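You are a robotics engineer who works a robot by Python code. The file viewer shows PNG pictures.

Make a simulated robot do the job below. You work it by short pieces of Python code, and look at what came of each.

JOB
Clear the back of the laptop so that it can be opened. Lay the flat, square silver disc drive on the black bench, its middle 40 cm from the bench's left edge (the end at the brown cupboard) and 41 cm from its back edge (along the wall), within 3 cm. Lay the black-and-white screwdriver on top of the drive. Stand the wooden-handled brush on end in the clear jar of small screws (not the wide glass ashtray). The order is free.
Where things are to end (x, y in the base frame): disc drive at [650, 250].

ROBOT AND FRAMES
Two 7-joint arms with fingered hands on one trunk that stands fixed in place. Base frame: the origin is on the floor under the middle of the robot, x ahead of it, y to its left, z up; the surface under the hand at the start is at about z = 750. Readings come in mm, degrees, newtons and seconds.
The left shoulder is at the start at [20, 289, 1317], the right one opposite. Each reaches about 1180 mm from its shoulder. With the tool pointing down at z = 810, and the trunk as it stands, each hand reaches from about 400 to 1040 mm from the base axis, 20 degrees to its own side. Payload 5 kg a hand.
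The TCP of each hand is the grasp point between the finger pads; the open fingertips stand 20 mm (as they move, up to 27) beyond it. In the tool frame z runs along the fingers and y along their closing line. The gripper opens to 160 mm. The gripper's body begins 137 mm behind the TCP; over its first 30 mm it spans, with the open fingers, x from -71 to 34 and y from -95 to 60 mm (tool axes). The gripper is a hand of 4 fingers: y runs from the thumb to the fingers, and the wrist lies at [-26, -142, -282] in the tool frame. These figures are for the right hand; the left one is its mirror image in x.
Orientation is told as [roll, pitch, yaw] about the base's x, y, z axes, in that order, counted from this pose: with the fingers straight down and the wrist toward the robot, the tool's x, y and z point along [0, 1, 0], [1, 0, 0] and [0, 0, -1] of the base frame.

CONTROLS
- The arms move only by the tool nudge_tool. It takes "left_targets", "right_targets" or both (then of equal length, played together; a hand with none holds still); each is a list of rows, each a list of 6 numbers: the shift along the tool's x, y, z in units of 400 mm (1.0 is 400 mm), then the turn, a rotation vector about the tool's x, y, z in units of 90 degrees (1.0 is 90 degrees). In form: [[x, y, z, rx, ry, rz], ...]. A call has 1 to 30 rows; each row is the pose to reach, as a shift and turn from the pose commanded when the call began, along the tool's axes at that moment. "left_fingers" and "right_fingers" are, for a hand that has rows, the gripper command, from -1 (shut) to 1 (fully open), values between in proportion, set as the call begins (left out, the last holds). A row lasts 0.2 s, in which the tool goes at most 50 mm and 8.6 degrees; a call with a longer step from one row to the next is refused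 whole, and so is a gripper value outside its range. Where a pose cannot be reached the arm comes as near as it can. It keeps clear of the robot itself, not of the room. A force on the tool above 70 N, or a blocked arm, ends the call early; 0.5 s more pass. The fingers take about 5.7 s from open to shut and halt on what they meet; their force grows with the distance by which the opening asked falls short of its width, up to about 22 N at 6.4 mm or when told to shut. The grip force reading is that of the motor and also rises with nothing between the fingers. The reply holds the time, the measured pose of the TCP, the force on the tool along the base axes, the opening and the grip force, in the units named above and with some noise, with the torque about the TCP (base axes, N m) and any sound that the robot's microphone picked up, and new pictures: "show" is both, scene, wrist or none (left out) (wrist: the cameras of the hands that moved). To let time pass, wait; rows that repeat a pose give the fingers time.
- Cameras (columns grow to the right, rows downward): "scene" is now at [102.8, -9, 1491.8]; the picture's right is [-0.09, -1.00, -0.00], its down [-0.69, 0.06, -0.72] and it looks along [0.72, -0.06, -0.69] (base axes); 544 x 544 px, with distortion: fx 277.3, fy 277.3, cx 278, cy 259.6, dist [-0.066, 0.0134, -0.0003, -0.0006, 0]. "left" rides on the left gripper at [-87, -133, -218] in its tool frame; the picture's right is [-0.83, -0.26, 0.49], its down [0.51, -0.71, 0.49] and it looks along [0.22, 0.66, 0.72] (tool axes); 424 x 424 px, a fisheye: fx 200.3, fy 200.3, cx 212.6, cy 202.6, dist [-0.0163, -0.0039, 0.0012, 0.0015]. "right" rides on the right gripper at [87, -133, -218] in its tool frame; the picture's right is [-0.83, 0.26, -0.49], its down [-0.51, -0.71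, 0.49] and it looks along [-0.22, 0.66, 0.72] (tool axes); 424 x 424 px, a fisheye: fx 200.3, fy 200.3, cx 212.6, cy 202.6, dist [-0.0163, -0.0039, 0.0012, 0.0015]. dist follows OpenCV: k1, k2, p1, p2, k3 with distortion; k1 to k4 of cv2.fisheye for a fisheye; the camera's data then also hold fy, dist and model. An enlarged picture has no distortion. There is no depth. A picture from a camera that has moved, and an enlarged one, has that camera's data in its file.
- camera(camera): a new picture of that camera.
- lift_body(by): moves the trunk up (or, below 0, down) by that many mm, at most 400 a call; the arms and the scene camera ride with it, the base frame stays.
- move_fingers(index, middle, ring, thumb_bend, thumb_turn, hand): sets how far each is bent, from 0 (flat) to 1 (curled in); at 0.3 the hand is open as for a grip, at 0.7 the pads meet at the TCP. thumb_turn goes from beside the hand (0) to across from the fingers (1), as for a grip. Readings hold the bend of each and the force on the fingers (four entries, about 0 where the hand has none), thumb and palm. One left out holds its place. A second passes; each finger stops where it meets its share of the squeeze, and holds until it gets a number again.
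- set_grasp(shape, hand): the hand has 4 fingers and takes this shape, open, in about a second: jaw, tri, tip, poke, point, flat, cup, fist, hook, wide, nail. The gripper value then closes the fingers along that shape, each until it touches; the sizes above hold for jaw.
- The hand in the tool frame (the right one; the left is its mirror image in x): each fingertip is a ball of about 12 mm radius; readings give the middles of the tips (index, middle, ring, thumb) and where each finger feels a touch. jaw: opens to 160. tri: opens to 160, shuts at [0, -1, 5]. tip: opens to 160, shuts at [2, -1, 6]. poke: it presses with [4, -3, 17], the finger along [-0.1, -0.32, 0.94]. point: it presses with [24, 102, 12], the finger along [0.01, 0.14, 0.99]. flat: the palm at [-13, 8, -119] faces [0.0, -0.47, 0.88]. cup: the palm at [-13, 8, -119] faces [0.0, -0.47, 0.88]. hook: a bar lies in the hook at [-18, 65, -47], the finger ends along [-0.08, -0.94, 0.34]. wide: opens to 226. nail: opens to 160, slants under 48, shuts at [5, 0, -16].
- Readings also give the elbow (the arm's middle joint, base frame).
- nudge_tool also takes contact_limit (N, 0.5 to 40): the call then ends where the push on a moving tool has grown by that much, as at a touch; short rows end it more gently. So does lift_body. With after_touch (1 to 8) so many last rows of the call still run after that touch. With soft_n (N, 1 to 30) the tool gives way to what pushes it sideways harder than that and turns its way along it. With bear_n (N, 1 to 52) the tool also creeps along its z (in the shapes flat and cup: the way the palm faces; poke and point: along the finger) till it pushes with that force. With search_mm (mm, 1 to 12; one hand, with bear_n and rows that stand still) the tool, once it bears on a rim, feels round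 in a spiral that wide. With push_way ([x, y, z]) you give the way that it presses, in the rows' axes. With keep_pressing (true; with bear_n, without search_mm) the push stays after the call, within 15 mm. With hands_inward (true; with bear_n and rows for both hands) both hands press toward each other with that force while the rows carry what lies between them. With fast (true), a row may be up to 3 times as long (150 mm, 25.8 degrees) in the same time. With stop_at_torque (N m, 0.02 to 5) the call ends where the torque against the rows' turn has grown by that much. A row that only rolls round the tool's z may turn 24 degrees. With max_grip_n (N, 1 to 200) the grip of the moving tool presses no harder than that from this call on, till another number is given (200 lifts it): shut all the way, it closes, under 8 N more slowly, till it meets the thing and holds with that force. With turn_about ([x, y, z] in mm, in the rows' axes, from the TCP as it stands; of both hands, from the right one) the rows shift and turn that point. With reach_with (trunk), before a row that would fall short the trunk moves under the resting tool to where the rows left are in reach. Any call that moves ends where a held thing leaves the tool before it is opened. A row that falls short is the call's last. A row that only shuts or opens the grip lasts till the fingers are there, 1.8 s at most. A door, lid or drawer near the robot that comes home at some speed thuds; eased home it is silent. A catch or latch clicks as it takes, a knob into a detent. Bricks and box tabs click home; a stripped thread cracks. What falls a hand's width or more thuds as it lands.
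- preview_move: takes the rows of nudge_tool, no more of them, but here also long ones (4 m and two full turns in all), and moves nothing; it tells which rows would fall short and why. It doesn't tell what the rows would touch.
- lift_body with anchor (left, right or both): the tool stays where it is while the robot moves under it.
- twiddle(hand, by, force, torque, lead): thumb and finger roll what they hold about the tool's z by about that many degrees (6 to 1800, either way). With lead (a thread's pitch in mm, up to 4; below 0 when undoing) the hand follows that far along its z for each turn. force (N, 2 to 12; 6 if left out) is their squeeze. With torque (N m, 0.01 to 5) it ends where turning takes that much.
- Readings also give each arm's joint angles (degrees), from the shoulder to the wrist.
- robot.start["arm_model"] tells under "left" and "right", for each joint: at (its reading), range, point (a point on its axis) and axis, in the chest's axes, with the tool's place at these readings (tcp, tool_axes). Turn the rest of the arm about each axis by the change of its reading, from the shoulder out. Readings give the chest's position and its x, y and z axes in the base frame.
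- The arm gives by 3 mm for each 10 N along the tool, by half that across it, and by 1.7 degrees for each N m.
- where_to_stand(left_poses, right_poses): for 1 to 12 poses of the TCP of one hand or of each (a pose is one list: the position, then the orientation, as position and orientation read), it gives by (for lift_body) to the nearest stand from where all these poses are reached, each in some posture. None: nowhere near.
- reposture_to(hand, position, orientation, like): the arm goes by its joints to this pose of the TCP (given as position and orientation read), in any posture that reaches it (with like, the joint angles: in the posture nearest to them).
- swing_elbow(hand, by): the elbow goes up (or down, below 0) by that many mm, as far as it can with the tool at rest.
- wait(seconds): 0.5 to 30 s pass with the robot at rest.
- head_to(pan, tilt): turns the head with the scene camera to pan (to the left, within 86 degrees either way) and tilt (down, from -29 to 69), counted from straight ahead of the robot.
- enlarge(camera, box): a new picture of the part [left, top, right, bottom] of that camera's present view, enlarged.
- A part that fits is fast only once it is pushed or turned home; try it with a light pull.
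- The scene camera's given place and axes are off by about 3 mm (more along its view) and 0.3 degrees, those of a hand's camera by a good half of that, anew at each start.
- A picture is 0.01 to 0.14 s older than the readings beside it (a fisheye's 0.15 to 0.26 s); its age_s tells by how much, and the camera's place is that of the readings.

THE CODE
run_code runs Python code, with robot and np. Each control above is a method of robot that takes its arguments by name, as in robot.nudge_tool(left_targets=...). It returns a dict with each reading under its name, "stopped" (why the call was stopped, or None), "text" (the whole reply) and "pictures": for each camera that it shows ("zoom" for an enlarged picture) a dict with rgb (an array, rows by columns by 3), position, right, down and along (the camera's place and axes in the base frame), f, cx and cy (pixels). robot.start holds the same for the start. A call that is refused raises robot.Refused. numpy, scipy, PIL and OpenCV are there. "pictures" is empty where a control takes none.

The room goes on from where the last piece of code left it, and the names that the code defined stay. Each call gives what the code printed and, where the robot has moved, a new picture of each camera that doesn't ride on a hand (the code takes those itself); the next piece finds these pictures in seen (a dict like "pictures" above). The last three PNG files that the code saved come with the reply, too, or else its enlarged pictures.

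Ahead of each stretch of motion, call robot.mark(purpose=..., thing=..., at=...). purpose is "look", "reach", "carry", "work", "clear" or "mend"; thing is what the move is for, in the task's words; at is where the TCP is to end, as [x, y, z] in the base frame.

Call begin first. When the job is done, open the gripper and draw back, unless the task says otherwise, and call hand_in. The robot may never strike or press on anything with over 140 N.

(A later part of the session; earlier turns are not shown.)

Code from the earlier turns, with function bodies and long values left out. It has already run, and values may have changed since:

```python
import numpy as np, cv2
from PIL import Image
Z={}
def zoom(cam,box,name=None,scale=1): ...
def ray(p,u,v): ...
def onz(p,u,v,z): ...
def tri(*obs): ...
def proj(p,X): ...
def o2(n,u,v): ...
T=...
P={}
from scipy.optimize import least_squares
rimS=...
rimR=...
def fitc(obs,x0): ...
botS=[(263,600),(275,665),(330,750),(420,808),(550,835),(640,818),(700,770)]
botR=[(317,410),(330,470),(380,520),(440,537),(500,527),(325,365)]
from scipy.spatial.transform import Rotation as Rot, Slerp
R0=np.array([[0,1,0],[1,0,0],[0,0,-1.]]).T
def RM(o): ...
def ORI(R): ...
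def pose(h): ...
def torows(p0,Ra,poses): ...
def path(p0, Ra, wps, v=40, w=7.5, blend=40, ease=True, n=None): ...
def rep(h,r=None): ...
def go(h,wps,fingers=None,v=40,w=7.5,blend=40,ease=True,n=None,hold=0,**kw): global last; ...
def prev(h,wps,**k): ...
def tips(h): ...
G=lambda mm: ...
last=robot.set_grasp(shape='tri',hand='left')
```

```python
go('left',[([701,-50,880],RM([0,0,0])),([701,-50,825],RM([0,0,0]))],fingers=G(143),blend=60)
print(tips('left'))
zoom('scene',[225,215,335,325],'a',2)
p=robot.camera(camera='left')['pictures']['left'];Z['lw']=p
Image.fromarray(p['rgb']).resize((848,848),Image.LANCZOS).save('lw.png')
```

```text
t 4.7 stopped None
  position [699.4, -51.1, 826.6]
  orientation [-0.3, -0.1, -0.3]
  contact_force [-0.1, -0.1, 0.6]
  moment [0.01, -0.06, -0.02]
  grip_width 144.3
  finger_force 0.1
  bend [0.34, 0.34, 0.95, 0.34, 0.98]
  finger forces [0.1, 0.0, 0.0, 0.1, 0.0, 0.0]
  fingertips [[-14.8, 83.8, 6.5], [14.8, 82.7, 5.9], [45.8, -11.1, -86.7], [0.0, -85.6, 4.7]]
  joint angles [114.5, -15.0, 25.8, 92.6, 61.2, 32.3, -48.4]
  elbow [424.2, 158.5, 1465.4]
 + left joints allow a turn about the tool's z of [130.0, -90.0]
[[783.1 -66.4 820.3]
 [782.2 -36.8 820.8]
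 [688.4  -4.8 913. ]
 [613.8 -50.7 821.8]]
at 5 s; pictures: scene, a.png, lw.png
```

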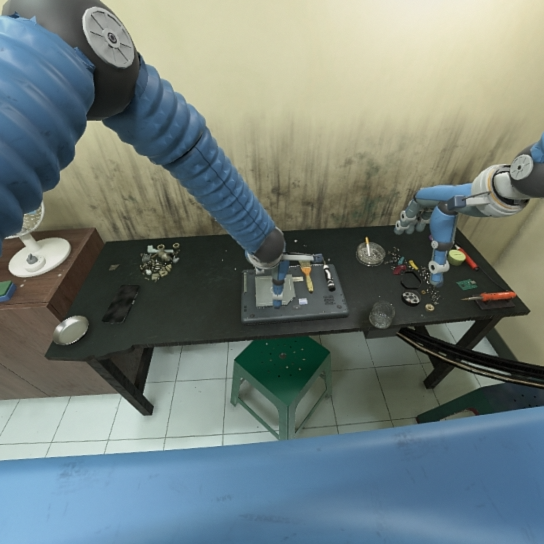

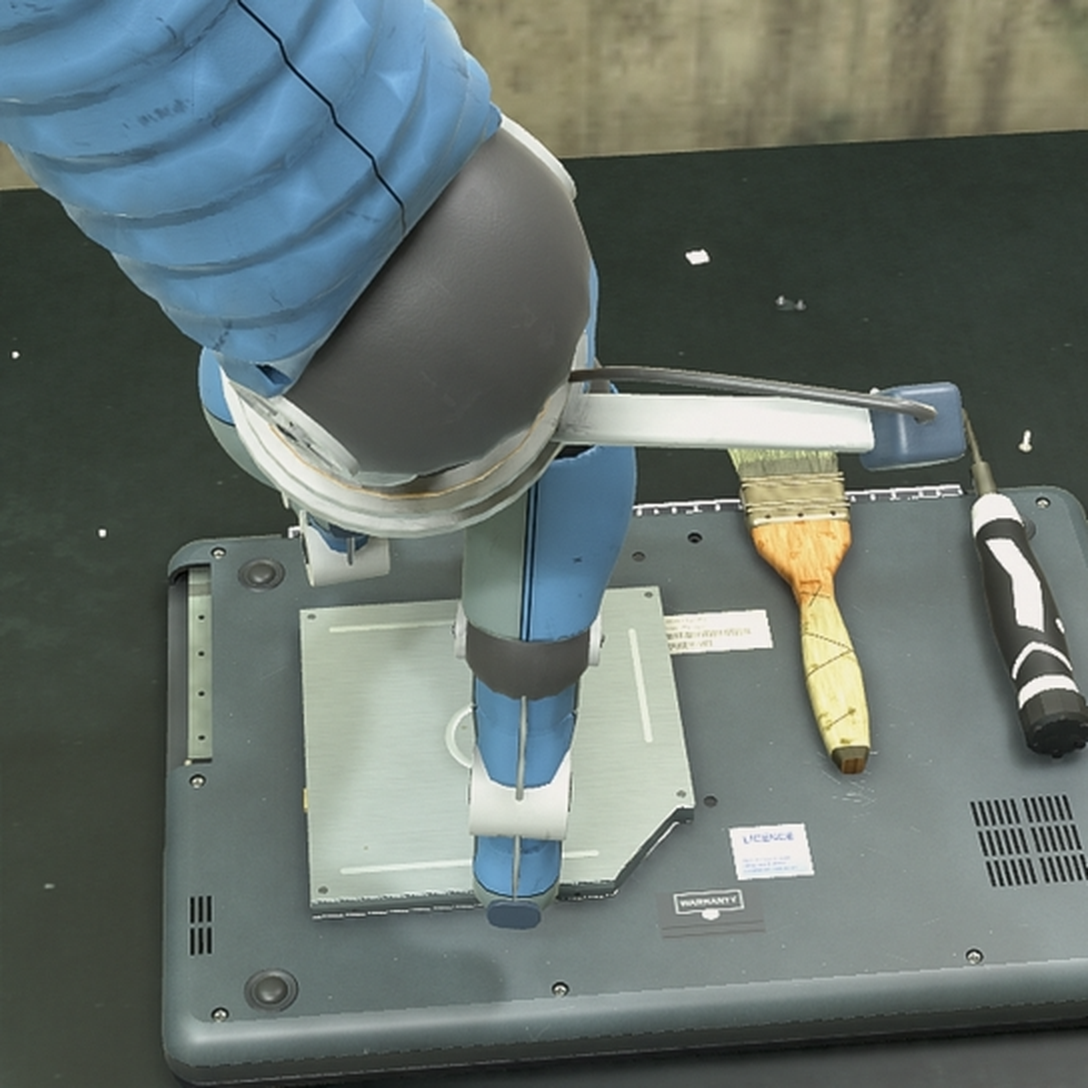

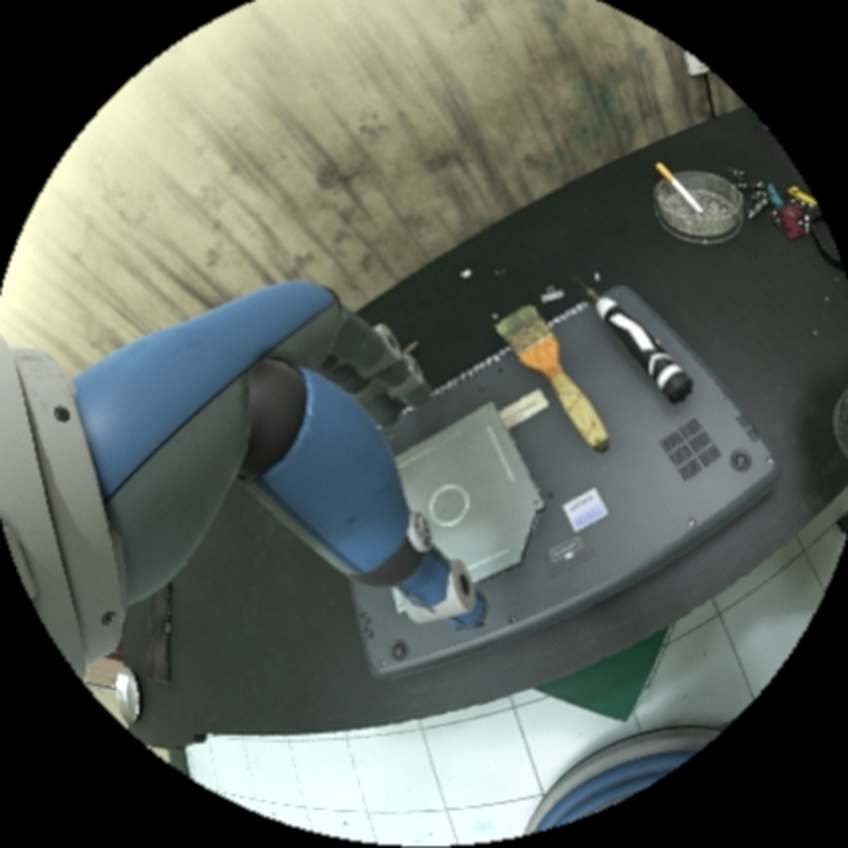

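```python
from PIL import ImageDraw
def over(name,pts,scale=2,balls=()):
    p=Z[name];im=Image.fromarray(p['rgb']);im=im.resize((im.width*scale,im.height*scale),Image.LANCZOS);d=ImageDraw.Draw(im)
    for X in pts:
        u,v=(proj(p,X)+.5)*scale-.5
        d.line([u-5,v,u+5,v],fill='red');d.line([u,v-5,u,v+5],fill='red')
    for X in balls:
        X=np.array(X,float);w=X-p['position'];w/=np.linalg.norm(w);a=np.cross(w,[0,1,.1]);a/=np.linalg.norm(a);b=np.cross(w,a)
        d.line([tuple((proj(p,X+12*(a*np.cos(t)+b*np.sin(t)))+.5)*scale-.5) for t in np.linspace(0,2*np.pi,30)],fill='yellow')
    im.save(name+'.png')
def look(cam,X,size,name,pts=(),balls=()):
    c=robot.camera(camera=cam)['pictures'][cam];u,v=proj(c,X);W=c['rgb'].shape[1]
    u=np.clip(u,size/2,W-size/2);v=np.clip(v,size/2,W-size/2)
    zoom(cam,[u-size/2,v-size/2,u+size/2,v+size/2],name,2);over(name,pts,2,balls)
look('left',[700,-60,790],140,'l1',list(P.values()),tips('left'))
look('left',[750,-205,785],110,'l2',list(P.values()))
look('right',[700,-50,800],80,'r1',list(P.values()),tips('left'))
```

```text
at 5 s; pictures: l1.png, l2.png, r1.png
```

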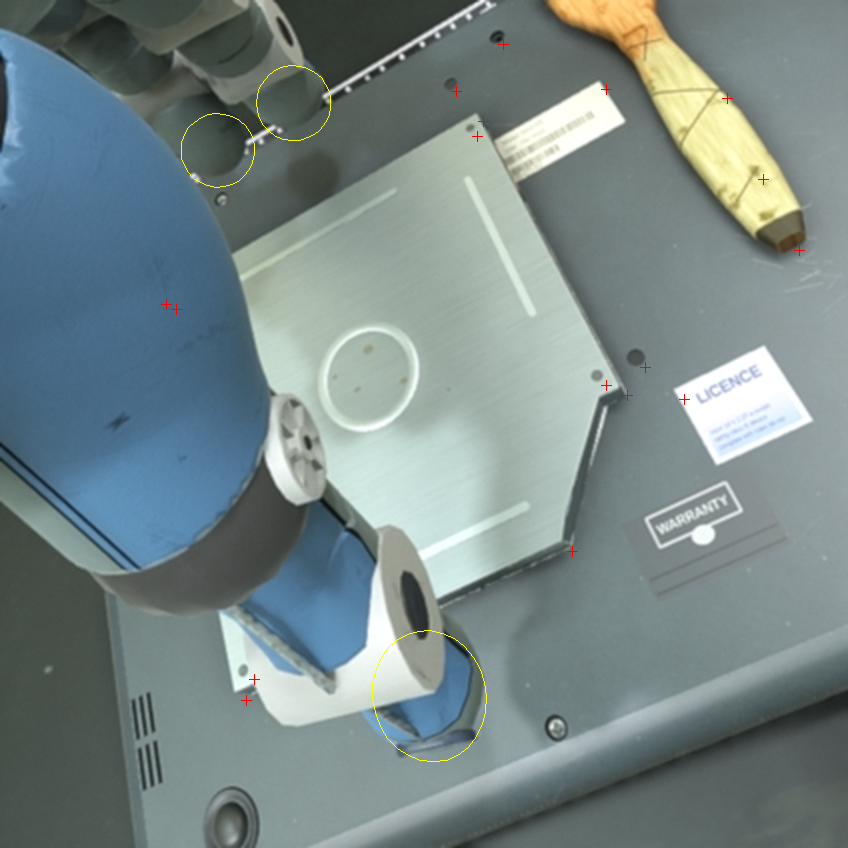

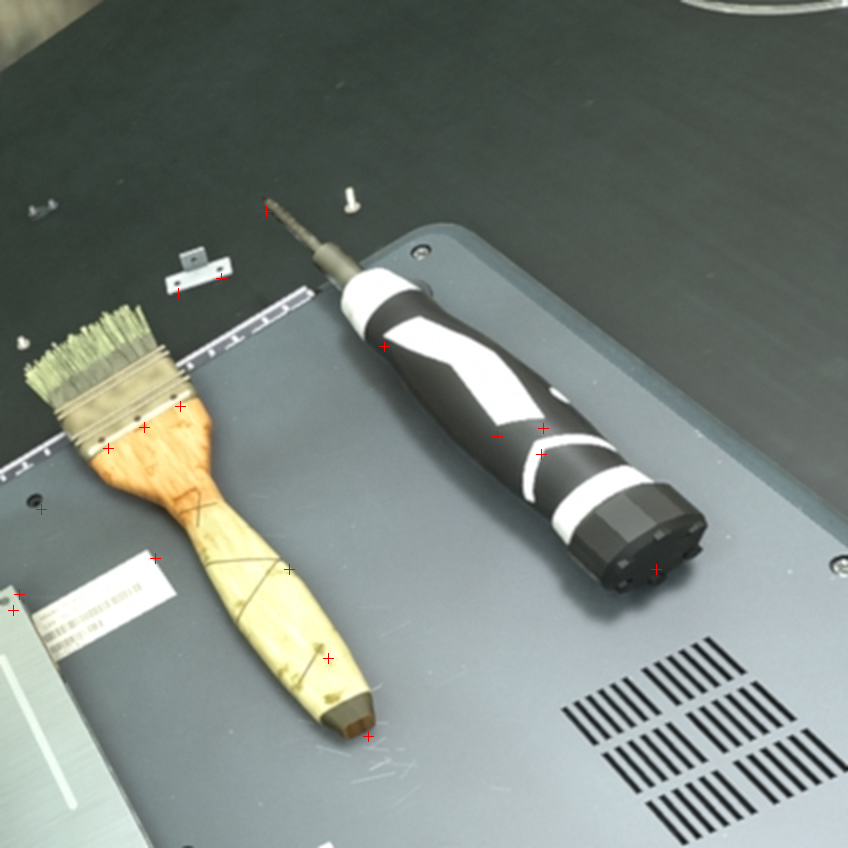

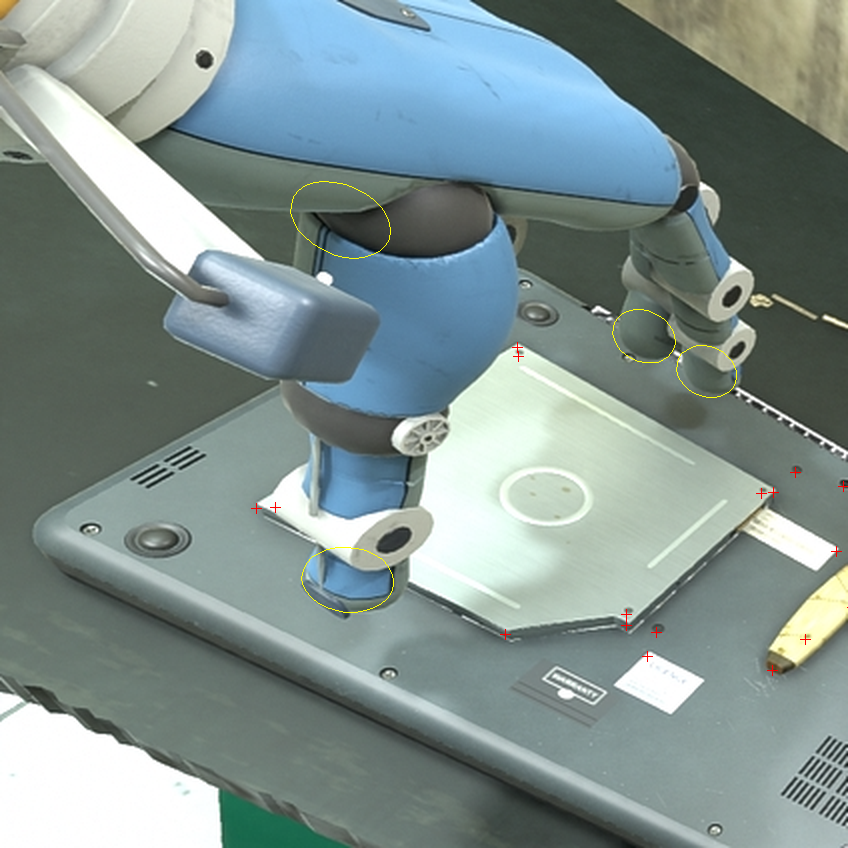

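```python
print(tri(o2('l1',597,375),o2('ld',589,368)),tri(o2('l1',470,128),o2('ld',356,196)),tri(o2('l1',243,670),o2('ld',303,595)),tri(o2('l1',636,357),o2('ld',602,357)))
go('left',[([703.5,-49,812],RM([0,-0.3,0])),([703.5,-49,792],RM([0,-0.3,0]))],v=3.5,blend=5,contact_limit=2.5)
print(tips('left'))
look('right',[700,-50,800],80,'r1',[],tips('left'))
look('left',[700,-60,790],140,'l1',[],tips('left'))
```

```text
(array([ 670.2, -109.2,  789.6]), [1.7, 1.7]) (array([ 759.9, -109.4,  790.9]), [1.3, 1.3]) (array([641.9,  10.4, 789.1]), [1.7, 1.7]) (array([ 673.4, -119.7,  780.8]), [1.7, 1.7])
t 7.6 stopped stopped in row 12 (left hand): the force on the tool changed by as much as was asked; the commanded pose now lies on the row's line, as far along as the tool got
  position [704.0, -48.4, 795.5]
  orientation [0.1, -0.4, 0.3]
  contact_force [-0.2, 0.4, -0.4]
  moment [0.01, 0.01, -0.01]
  grip_width 144.4
  finger_force 0.1
  bend [0.34, 0.34, 0.95, 0.34, 0.98]
  finger forces [0.0, 0.1, 0.0, 0.1, 0.0, 0.0]
  fingertips [[-14.8, 83.8, 6.5], [15.2, 84.8, 5.4], [45.8, -11.1, -86.7], [0.0, -85.6, 4.7]]
  joint angles [107.9, -10.5, 30.2, 89.9, 57.7, 38.7, -52.4]
  elbow [444.4, 193.7, 1422.7]
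 + left joints allow a turn about the tool's z of [130.0, -90.0]
 + stopped in row 12 (left hand) the force on the tool changed by as much as was asked; the commanded pose now lies on the row's line, as far along as the tool got
[[787.9 -62.7 789.6]
 [788.8 -32.7 790.7]
 [692.1  -2.8 882.2]
 [618.4 -48.8 790.2]]
at 8 s; pictures: scene, r1.png, l1.png
```

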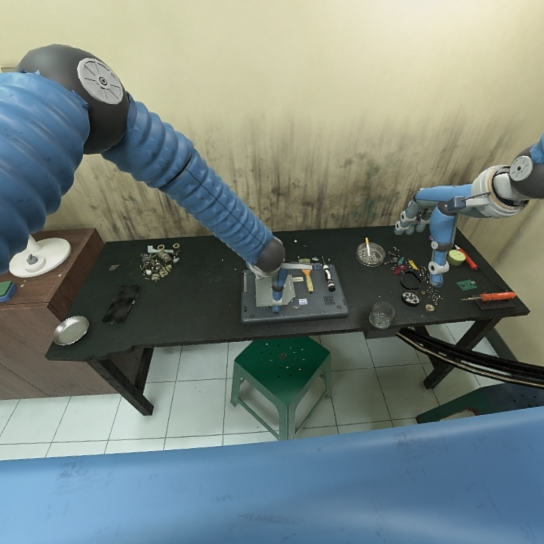

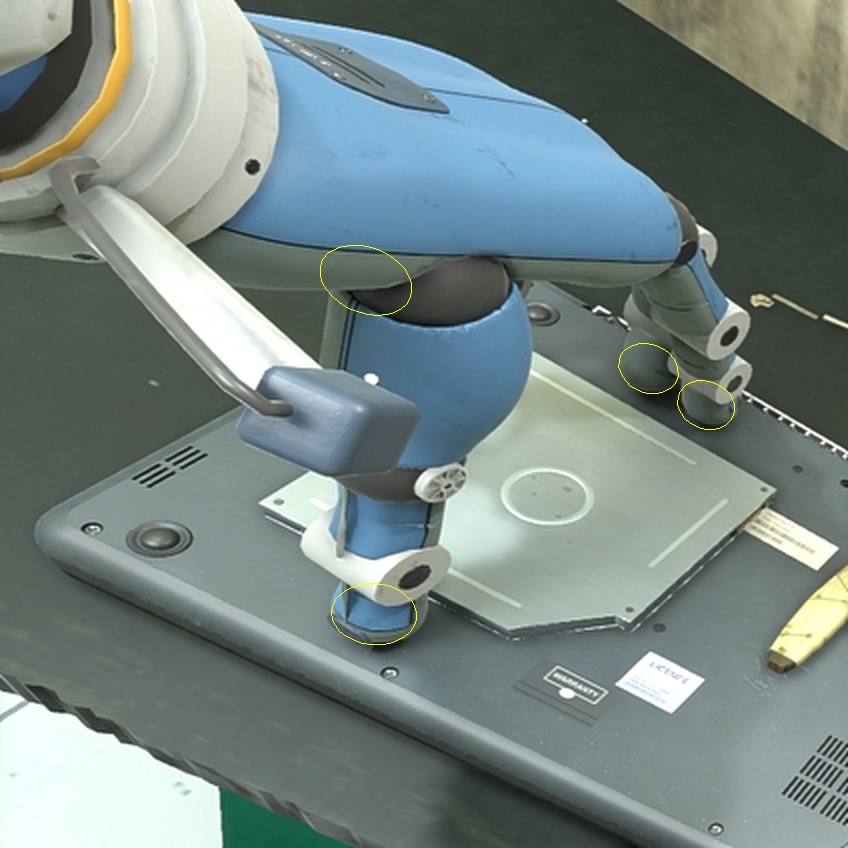

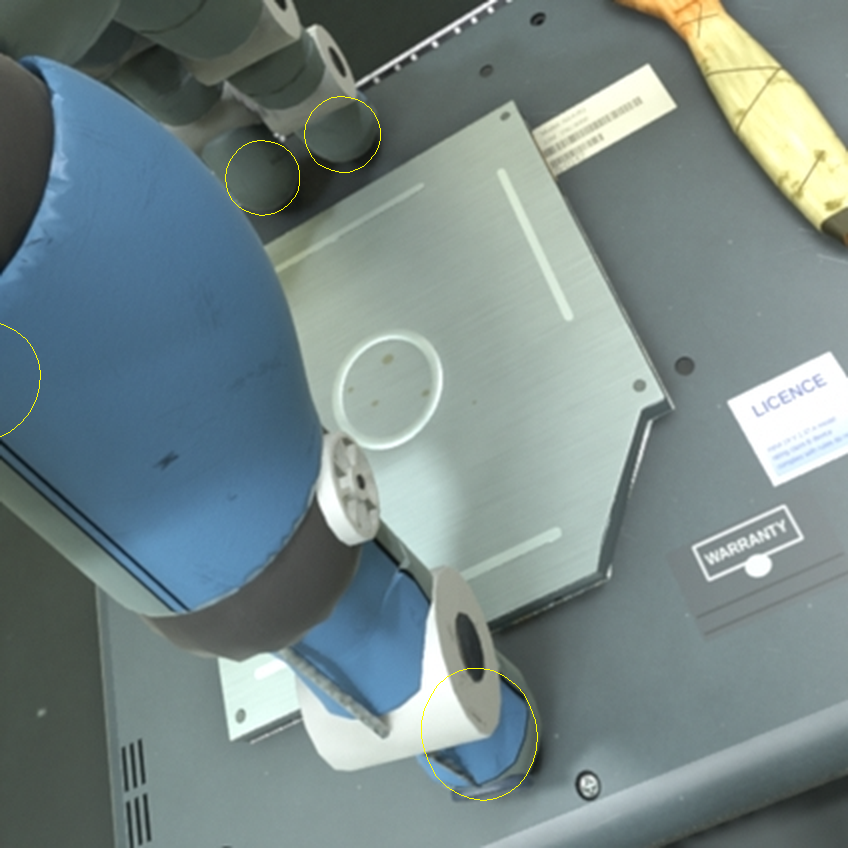

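```python
last=robot.nudge_tool(left_targets=[[0,0,0,0,0,0]],left_fingers=-1,max_grip_n=12,bear_n=2);rep('left');print(tips('left'))
look('right',[700,-50,800],80,'r1',[],tips('left'))
look('left',[700,-60,790],140,'l1',[],tips('left'))
```

```text
t 9.4 stopped None
  position [703.6, -48.3, 795.6]
  orientation [0.1, -0.4, 0.3]
  contact_force [-0.8, -0.3, 4.1]
  moment [0.04, -0.03, 0.01]
  grip_width 123.5
  finger_force 4.7
  bend [0.43, 0.43, 0.98, 0.35, 0.98]
  finger forces [1.9, 2.8, 0.0, 0.0, 3.9, 0.0]
  fingertips [[-15.5, 66.9, 6.6], [15.3, 67.1, 5.5], [44.4, -10.4, -92.7], [0.1, -81.0, 4.5]]
  joint angles [107.8, -10.5, 30.2, 89.9, 57.7, 38.7, -52.3]
  elbow [444.4, 193.7, 1422.7]
 + left_touch [[-14.9, 57.1, 10.6], [17.5, 61.4, 15.1], None, [0.0, -70.7, 10.8]]
 + left joints allow a turn about the tool's z of [130.0, -90.0]
[[770.6 -63.4 789.4]
 [770.7 -32.6 790.6]
 [692.3  -4.1 888.3]
 [622.6 -48.6 790.5]]
at 9 s; pictures: scene, r1.png, l1.png
```

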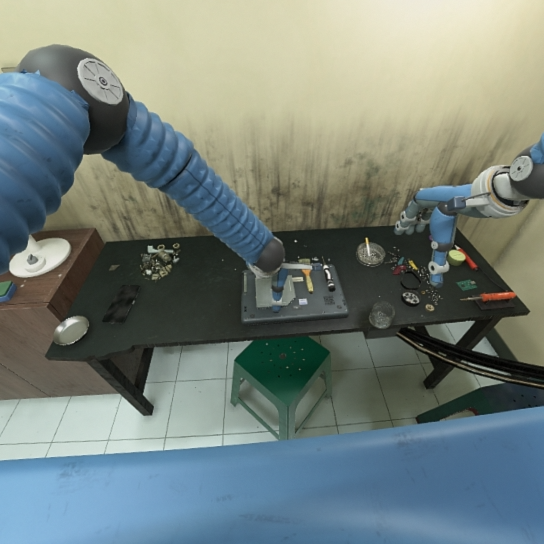

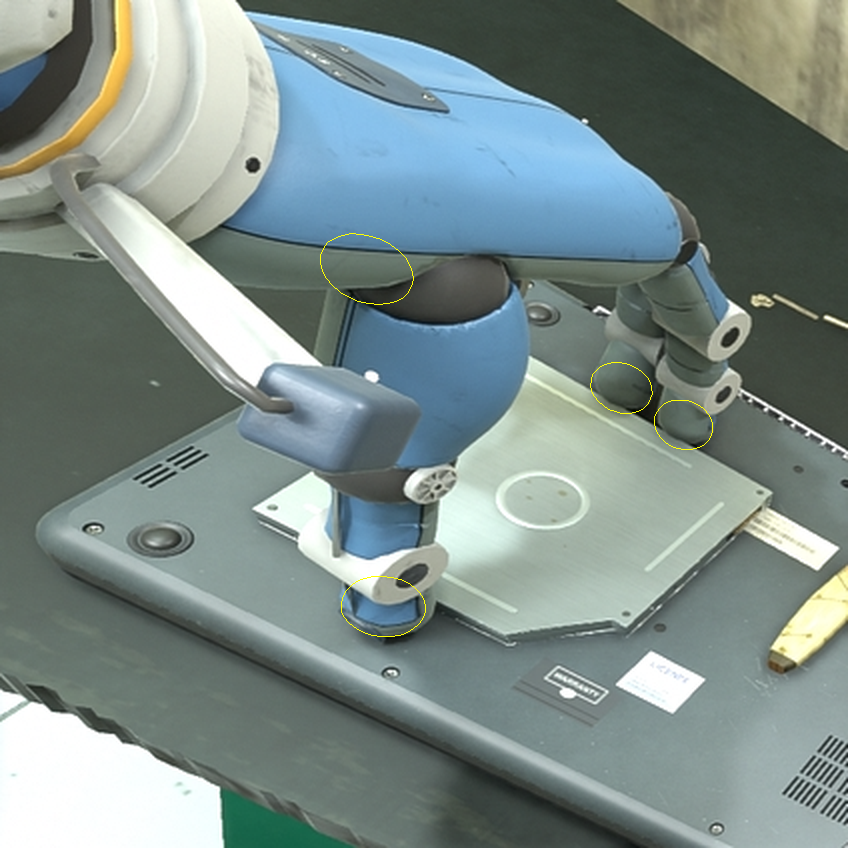

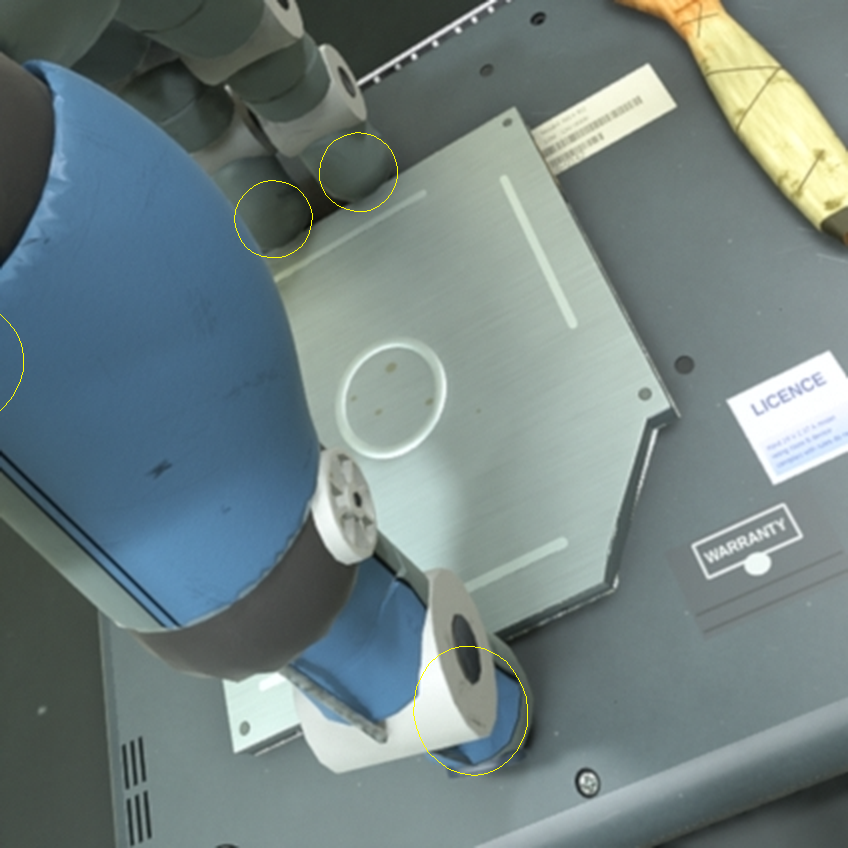

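```python
r=robot.camera(camera='scene');print(r['text'])
robot.mark(purpose='carry',thing='disc drive',at=[657,251,768])
p,R=pose('left')
go('left',[(p+[0,0,14],R)],n=5);print(tips('left'))
look('right',[700,-50,800],80,'r1',[],tips('left'))
look('left',[700,-60,800],140,'l1',[],tips('left'))
```

```text
taken
t 10.6 stopped stopped in row 5 (left hand): the held thing left the tool; the commanded pose is now the measured one
  position [704.0, -48.3, 808.1]
  orientation [0.0, -0.4, 0.3]
  contact_force [-0.4, -0.3, 0.8]
  moment [-0.02, 0.01, 0.0]
  grip_width 112.7
  finger_force 0.1
  bend [0.45, 0.45, 0.98, 0.39, 0.99]
  finger forces [0.0, 0.0, 0.0, 0.1, 0.0, 0.0]
  fingertips [[-15.2, 62.5, 5.1], [16.6, 63.0, 6.4], [44.4, -10.4, -92.7], [0.0, -74.5, 5.7]]
  joint angles [109.3, -10.3, 30.5, 90.9, 58.7, 38.6, -52.8]
  elbow [440.3, 188.2, 1433.9]
 + left joints allow a turn about the tool's z of [130.0, -90.0]
 + stopped in row 5 (left hand) the held thing left the tool; the commanded pose is now the measured one
[[766.6 -63.2 803.4]
 [767.  -31.4 802.1]
 [692.7  -4.  900.7]
 [629.5 -48.7 801.9]]
at 11 s; pictures: scene, r1.png, l1.png
```

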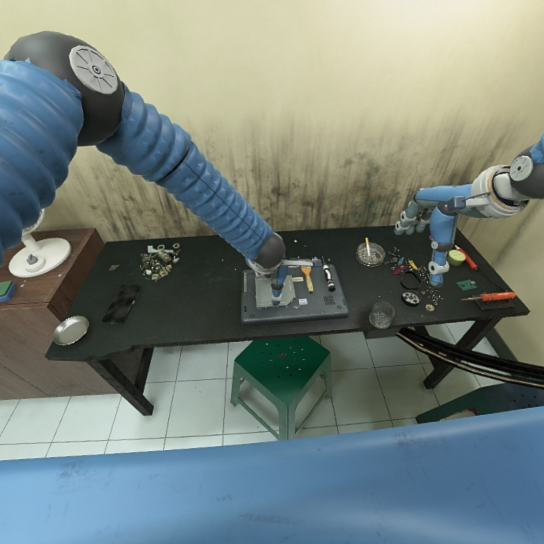

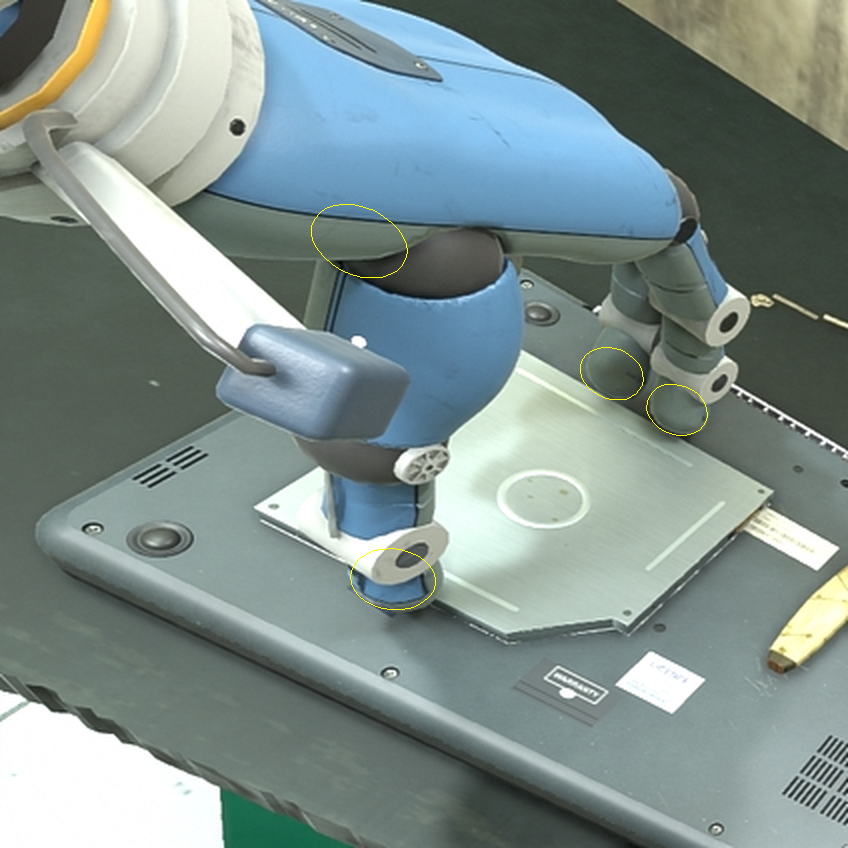

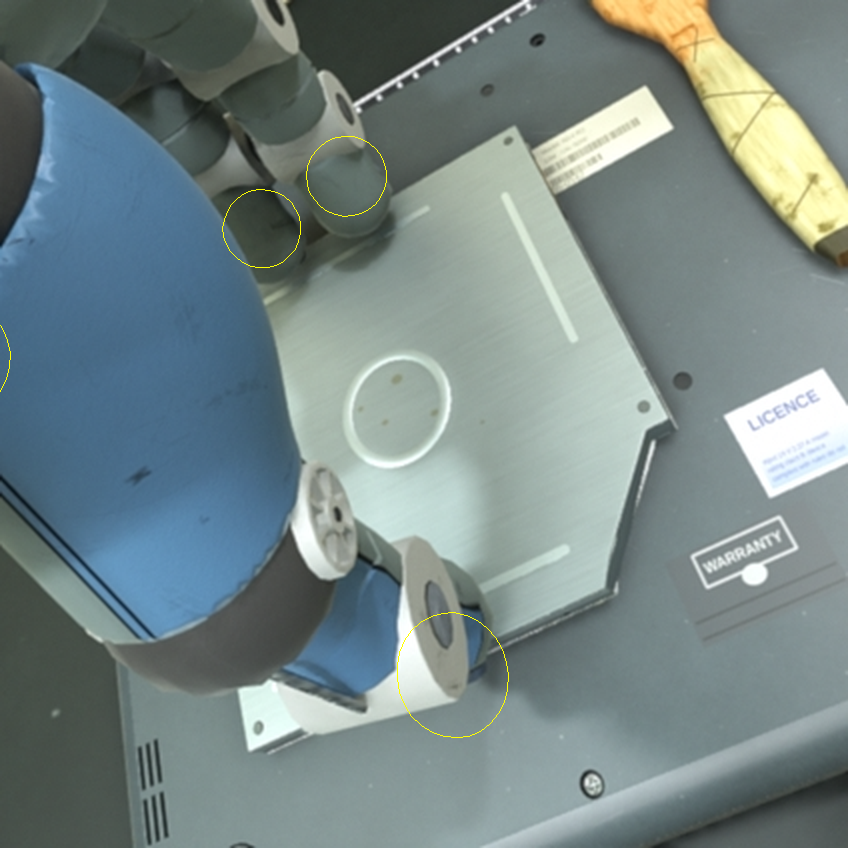

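```python
robot.mark(purpose='mend',thing='disc drive',at=[698,-49,795])
go('left',[([698,-49,806],RM([0,-0.3,0]))],fingers=G(138),n=6)
print(tips('left'))
```

```text
t 13.6 stopped None
  position [697.0, -48.9, 805.5]
  orientation [0.0, -0.4, 0.3]
  contact_force [-1.0, 0.1, 0.6]
  moment [0.03, 0.0, 0.01]
  grip_width 138.4
  finger_force 0.1
  bend [0.35, 0.36, 0.95, 0.36, 0.98]
  finger forces [0.1, 0.0, 0.0, 0.0, 0.0, 0.0]
  fingertips [[-15.2, 80.7, 7.0], [16.5, 81.0, 6.2], [45.8, -11.2, -87.8], [0.6, -83.2, 5.0]]
  joint angles [109.2, -10.4, 30.7, 91.6, 57.9, 39.1, -51.8]
  elbow [441.9, 190.4, 1432.4]
 + left joints allow a turn about the tool's z of [130.0, -90.0]
[[777.8 -63.7 799.1]
 [778.  -32.  799.9]
 [684.9  -3.2 893.2]
 [613.8 -48.7 799.9]]
at 14 s; pictures: scene
```

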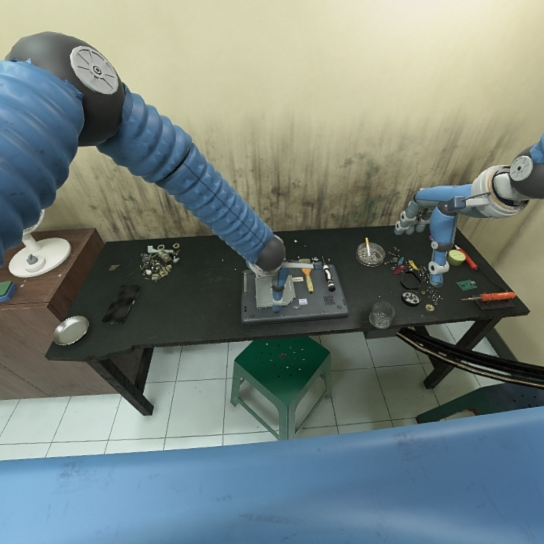

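```python
go('left',[([698,-49,794.5],RM([0,-0.3,0]))],n=4,ease=False,contact_limit=4)
print(tips('left'))
last=robot.nudge_tool(left_targets=[[0,0,0,0,0,0]]*4,left_fingers=-1,max_grip_n=20);rep('left');print(tips('left'))
look('right',[700,-50,800],80,'r1',[],tips('left'))
look('left',[700,-60,790],140,'l1',[],tips('left'))
```

```text
t 15.0 stopped None
  position [698.8, -48.5, 794.4]
  orientation [0.1, -0.5, -0.3]
  contact_force [0.3, -0.2, 1.2]
  moment [0.01, -0.07, 0.02]
  grip_width 138.5
  finger_force 0.0
  bend [0.35, 0.36, 0.95, 0.36, 0.98]
  finger forces [0.0, 1.1, 0.1, 0.0, 0.0, 0.1]
  fingertips [[-15.2, 80.7, 7.0], [16.5, 81.0, 6.2], [45.8, -11.2, -87.8], [0.6, -83.2, 5.0]]
  joint angles [108.1, -10.5, 30.2, 90.8, 56.7, 38.9, -51.4]
  elbow [443.5, 192.5, 1422.5]
 + left_touch [None, [22.8, 83.1, 21.3], None, None]
 + left joints allow a turn about the tool's z of [130.0, -90.0]
[[779.5 -64.1 788.1]
 [779.9 -32.4 788.9]
 [687.1  -2.8 882.2]
 [615.7 -47.5 788.7]]
t 16.6 stopped None
  position [698.8, -48.6, 794.5]
  orientation [0.1, -0.4, -0.1]
  contact_force [-0.4, -0.3, 1.4]
  moment [0.01, 0.0, 0.02]
  grip_width 121.8
  finger_force 5.3
  bend [0.39, 0.4, 0.97, 0.4, 0.99]
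  finger forces [0.9, 2.2, 0.1, 0.0, 3.9, 0.0]
  fingertips [[-14.9, 74.1, 6.9], [15.6, 73.2, 6.0], [45.0, -10.7, -93.2], [-0.7, -74.8, 5.6]]
  joint angles [108.1, -10.5, 30.2, 90.7, 57.0, 38.7, -51.7]
  elbow [443.5, 192.5, 1422.5]
 + left_mean force [-0.31, -0.12, 1.46]
 + left_touch [[-14.9, 63.5, 10.5], [16.1, 63.7, 11.6], None, [0.1, -65.2, 9.9]]
 + right_mean force [0.07, -0.03, 0.07]
 + left joints allow a turn about the tool's z of [130.0, -90.0]
[[772.9 -63.6 788.1]
 [772.1 -33.1 789. ]
 [687.5  -3.7 887.7]
 [624.  -49.2 788.4]]
at 17 s; pictures: scene, r1.png, l1.png
```

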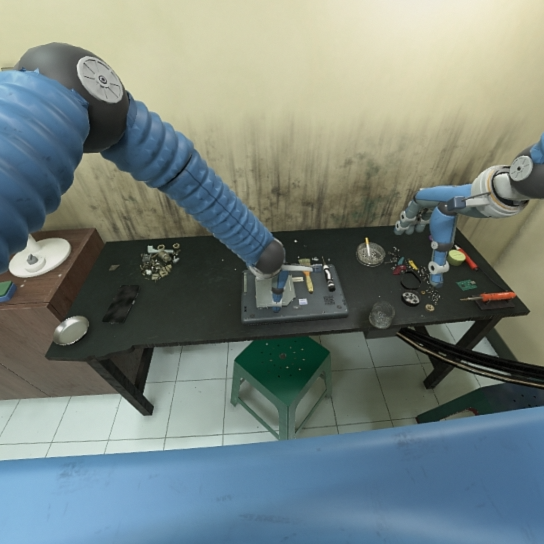

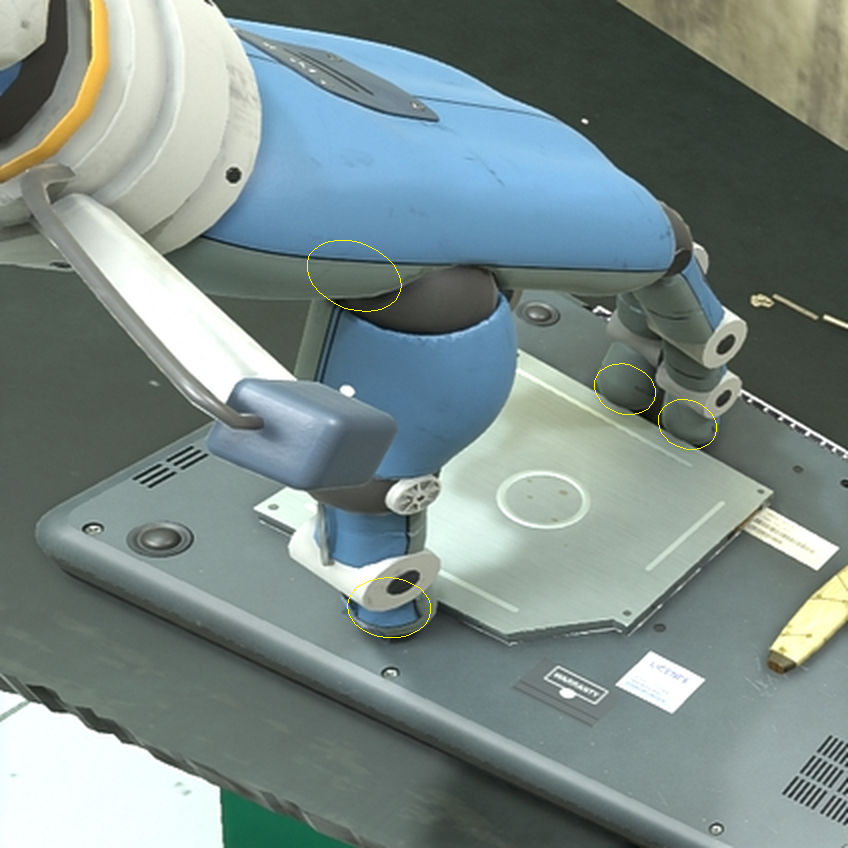

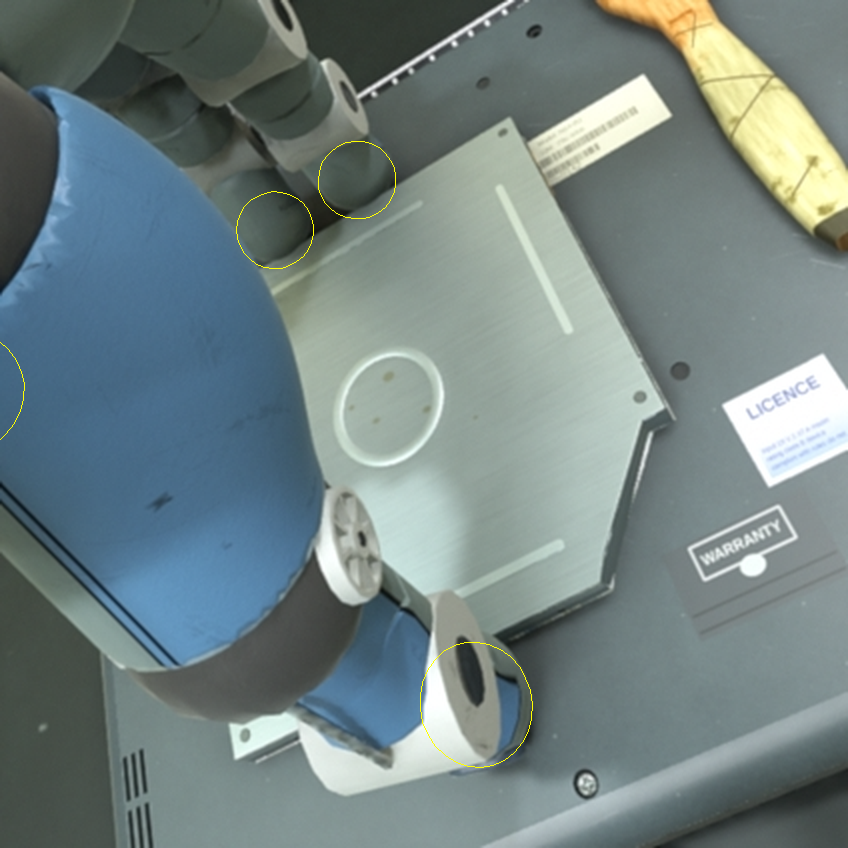

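```python
last=robot.wait(seconds=1);rep('left');print(tips('left'))
```

```text
t 17.6 stopped None
  position [698.9, -48.6, 794.5]
  orientation [0.1, -0.4, -0.1]
  contact_force [-1.1, -0.3, 1.4]
  moment [0.0, -0.04, 0.02]
  grip_width 121.7
  finger_force 4.8
  bend [0.39, 0.4, 0.97, 0.4, 0.99]
  finger forces [0.9, 2.2, 0.1, 0.1, 4.0, 0.1]
  fingertips [[-14.9, 74.1, 6.9], [15.6, 73.2, 6.0], [44.4, -11.3, -93.2], [-0.7, -74.8, 5.6]]
  joint angles [108.1, -10.5, 30.2, 90.7, 57.0, 38.7, -51.7]
  elbow [443.5, 192.5, 1422.5]
 + left_mean force [-1.2, -0.05, 1.74]
 + left_touch [[-14.6, 62.4, 11.0], [14.9, 63.9, 12.2], None, [0.6, -65.4, 9.8]]
 + right_mean force [-0.13, 0.06, 0.02]
[[773.  -63.6 788.1]
 [772.2 -33.1 789. ]
 [687.   -4.3 887.7]
 [624.1 -49.2 788.4]]
at 18 s; pictures: scene
```

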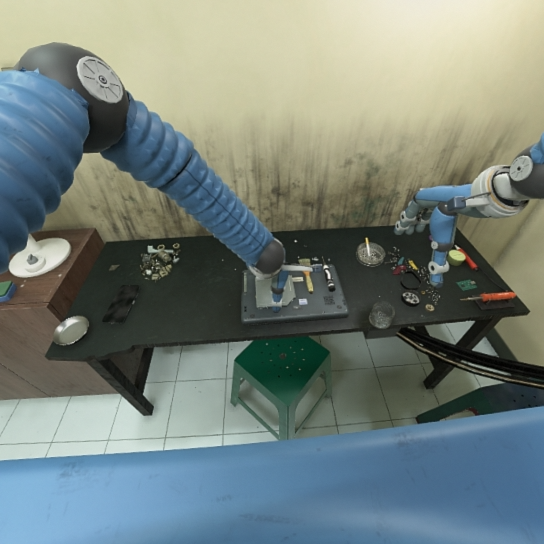

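```python
look('scene',[700,45,775],70,'s1')
look('right',[650,45,775],45,'r2')
look('left',[630,45,775],80,'l2')
```

```text
at 18 s; pictures: s1.png, r2.png, l2.png
```

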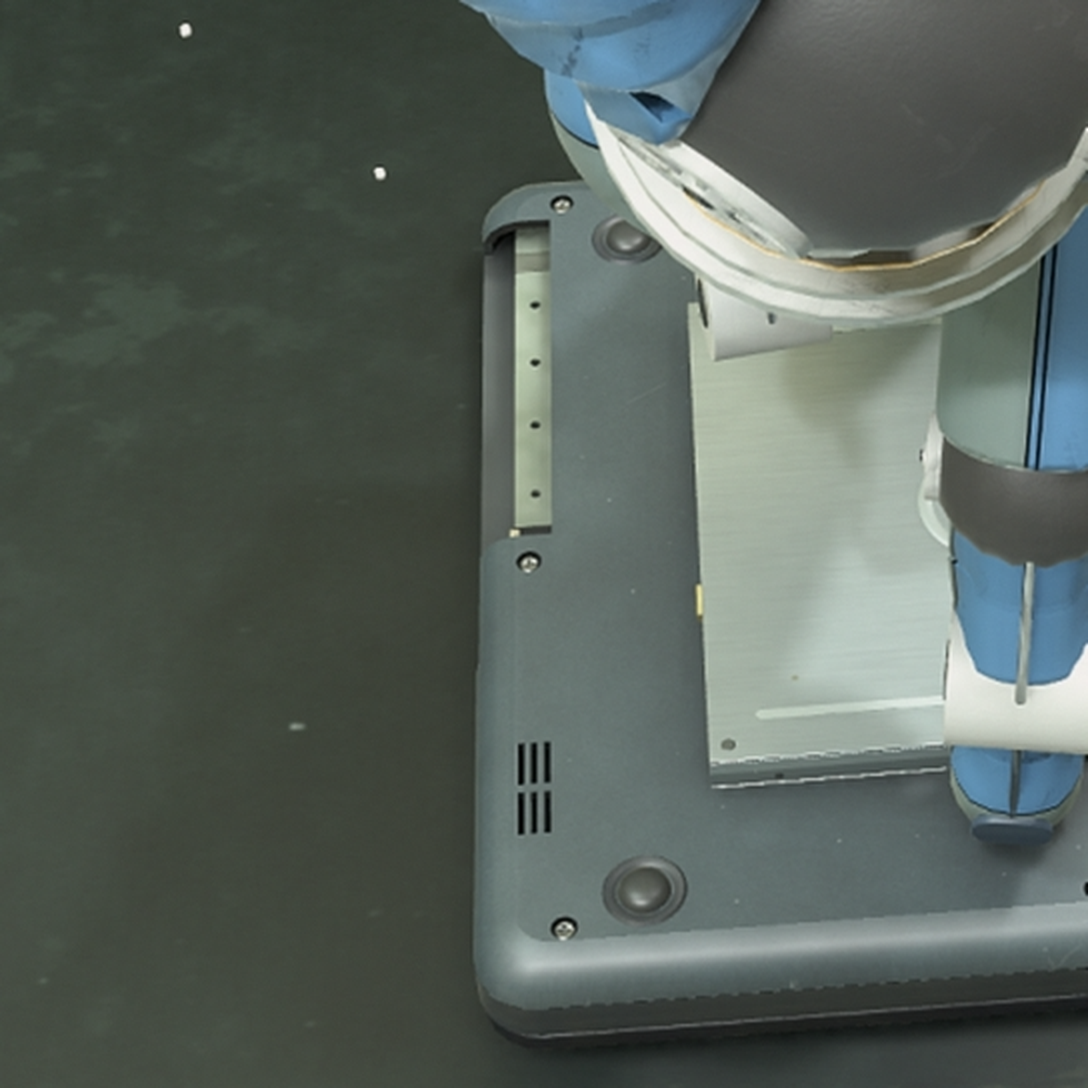

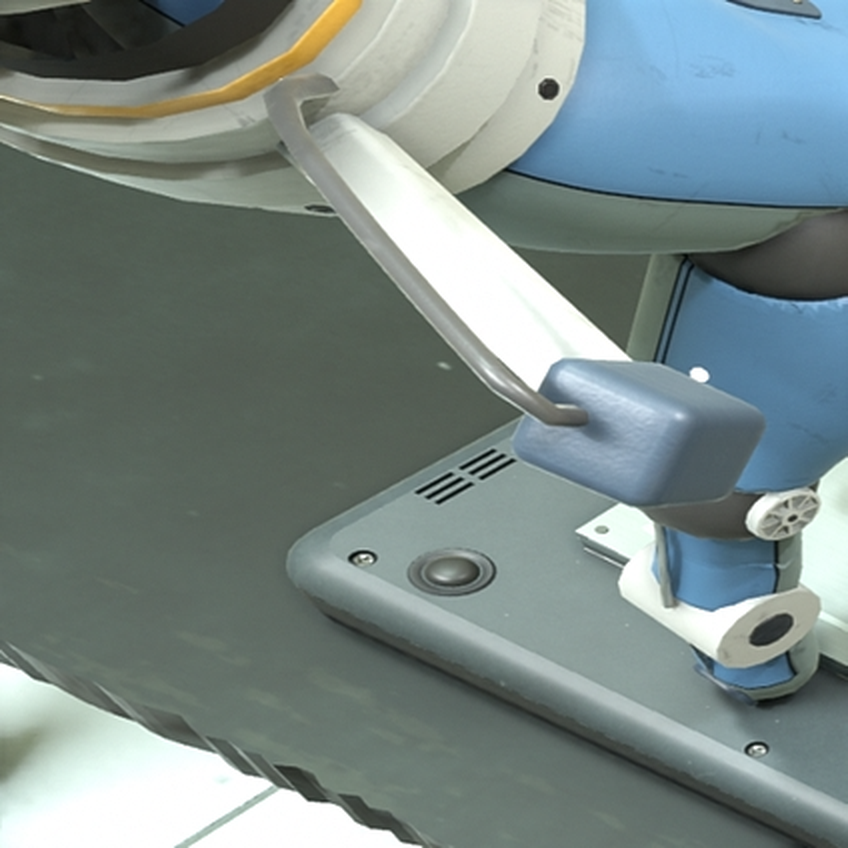

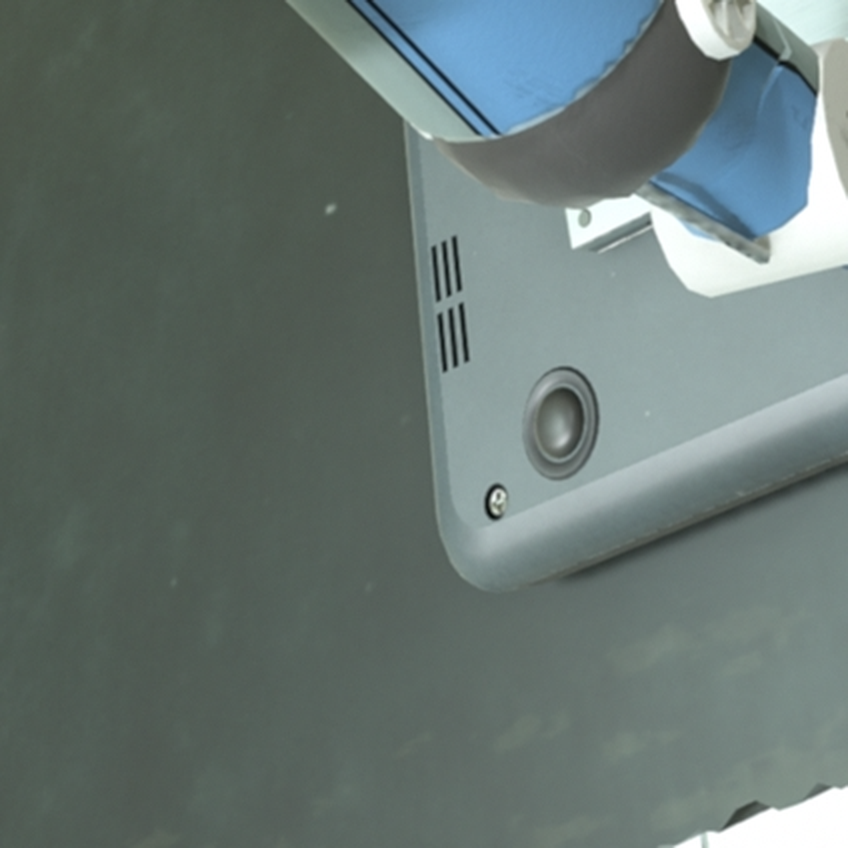

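```python
for n,uv,z in [('flatedge',(514,650),776),('flatedge2',(516,900),776),('outer',(478,700),766),('outer2',(483,300),766),('bay',(552,528),776),('bay2',(551,222),776),('footN',(645,889),776),('footF',(628,239),776),('front',(700,928),776),('driveNL',(710,765),785),('driveFL',(688,303),785),('yellow',(695,600),781)]:
    print(n,onz(*o2('s1',*uv),z).round(1))
print(tri(o2('s1',645,889),o2('r2',452,572),o2('l2',561,423)),tri(o2('s1',728,744),o2('r2',601,529),o2('l2',585,217)),tri(o2('s1',565,929),o2('r2',363,559),o2('l2',497,502)),tri(o2('s1',296,726),o2('r2',444,366),o2('l2',331,209)))
```

```text
flatedge [671.9  53.5 776. ]
flatedge2 [608.8  52.8 776. ]
outer [667.2  61.9 766. ]
outer2 [782.5  61.9 766. ]
bay [704.5  45.4 776. ]
bay2 [796.4  45.4 776. ]
footN [609.2  27.1 776. ]
footF [789.4  27.7 776. ]
front [599.   16.3 776. ]
driveNL [631.9  12.9 785. ]
driveFL [759.8  14.1 785. ]
yellow [678.  15. 781.]
(array([611.6,  28. , 776.1]), [2.2, 1.6, 0.8]) (array([639.5,  10.1, 784.9]), [2.3, 1.5, 0.8]) (array([604. ,  44.2, 775.6]), [2.5, 1.6, 1.1]) (array([679.2, 103.5, 749.9]), [2.6, 1.6, 1.1])
at 18 s; pictures: none, as the robot has not moved
```

```python
robot.mark(purpose='work',thing='disc drive',at=[699,44,794.5])
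go('left',[([699,44,794.6],RM([0,-0.3,6]))],v=5,contact_limit=6)
print(tips('left'))
look('scene',[700,45,775],80,'s1')
look('right',[700,45,785],70,'r1',[],tips('left'))
look('left',[700,35,790],150,'l1',[],tips('left'))
```

```text
t 22.2 stopped None
  position [699.6, 43.2, 797.7]
  orientation [-0.3, -0.2, 5.5]
  contact_force [0.5, -2.1, 6.0]
  moment [-0.02, 0.05, 0.0]
  grip_width 117.5
  finger_force 5.1
  bend [0.4, 0.4, 0.97, 0.41, 0.99]
  finger forces [1.7, 2.7, 0.0, 0.1, 5.2, 0.1]
  fingertips [[-15.0, 72.7, 5.6], [16.3, 71.7, 5.7], [44.4, -11.3, -93.2], [0.5, -74.3, 4.6]]
  joint angles [109.6, -3.1, 27.5, 97.5, 50.7, 40.2, -44.8]
  elbow [449.6, 249.7, 1435.3]
 + left_touch [[-14.9, 63.5, 12.0], [15.0, 62.9, 12.7], None, [-0.1, -64.7, 11.0]]
 + left joints allow a turn about the tool's z of [150.0, -120.0]
[[773.4  35.2 792.4]
 [769.4  66.3 792.2]
 [683.7  86.8 890.6]
 [625.6  36.6 792.8]]
at 22 s; pictures: scene, s1.png, r1.png, l1.png
```

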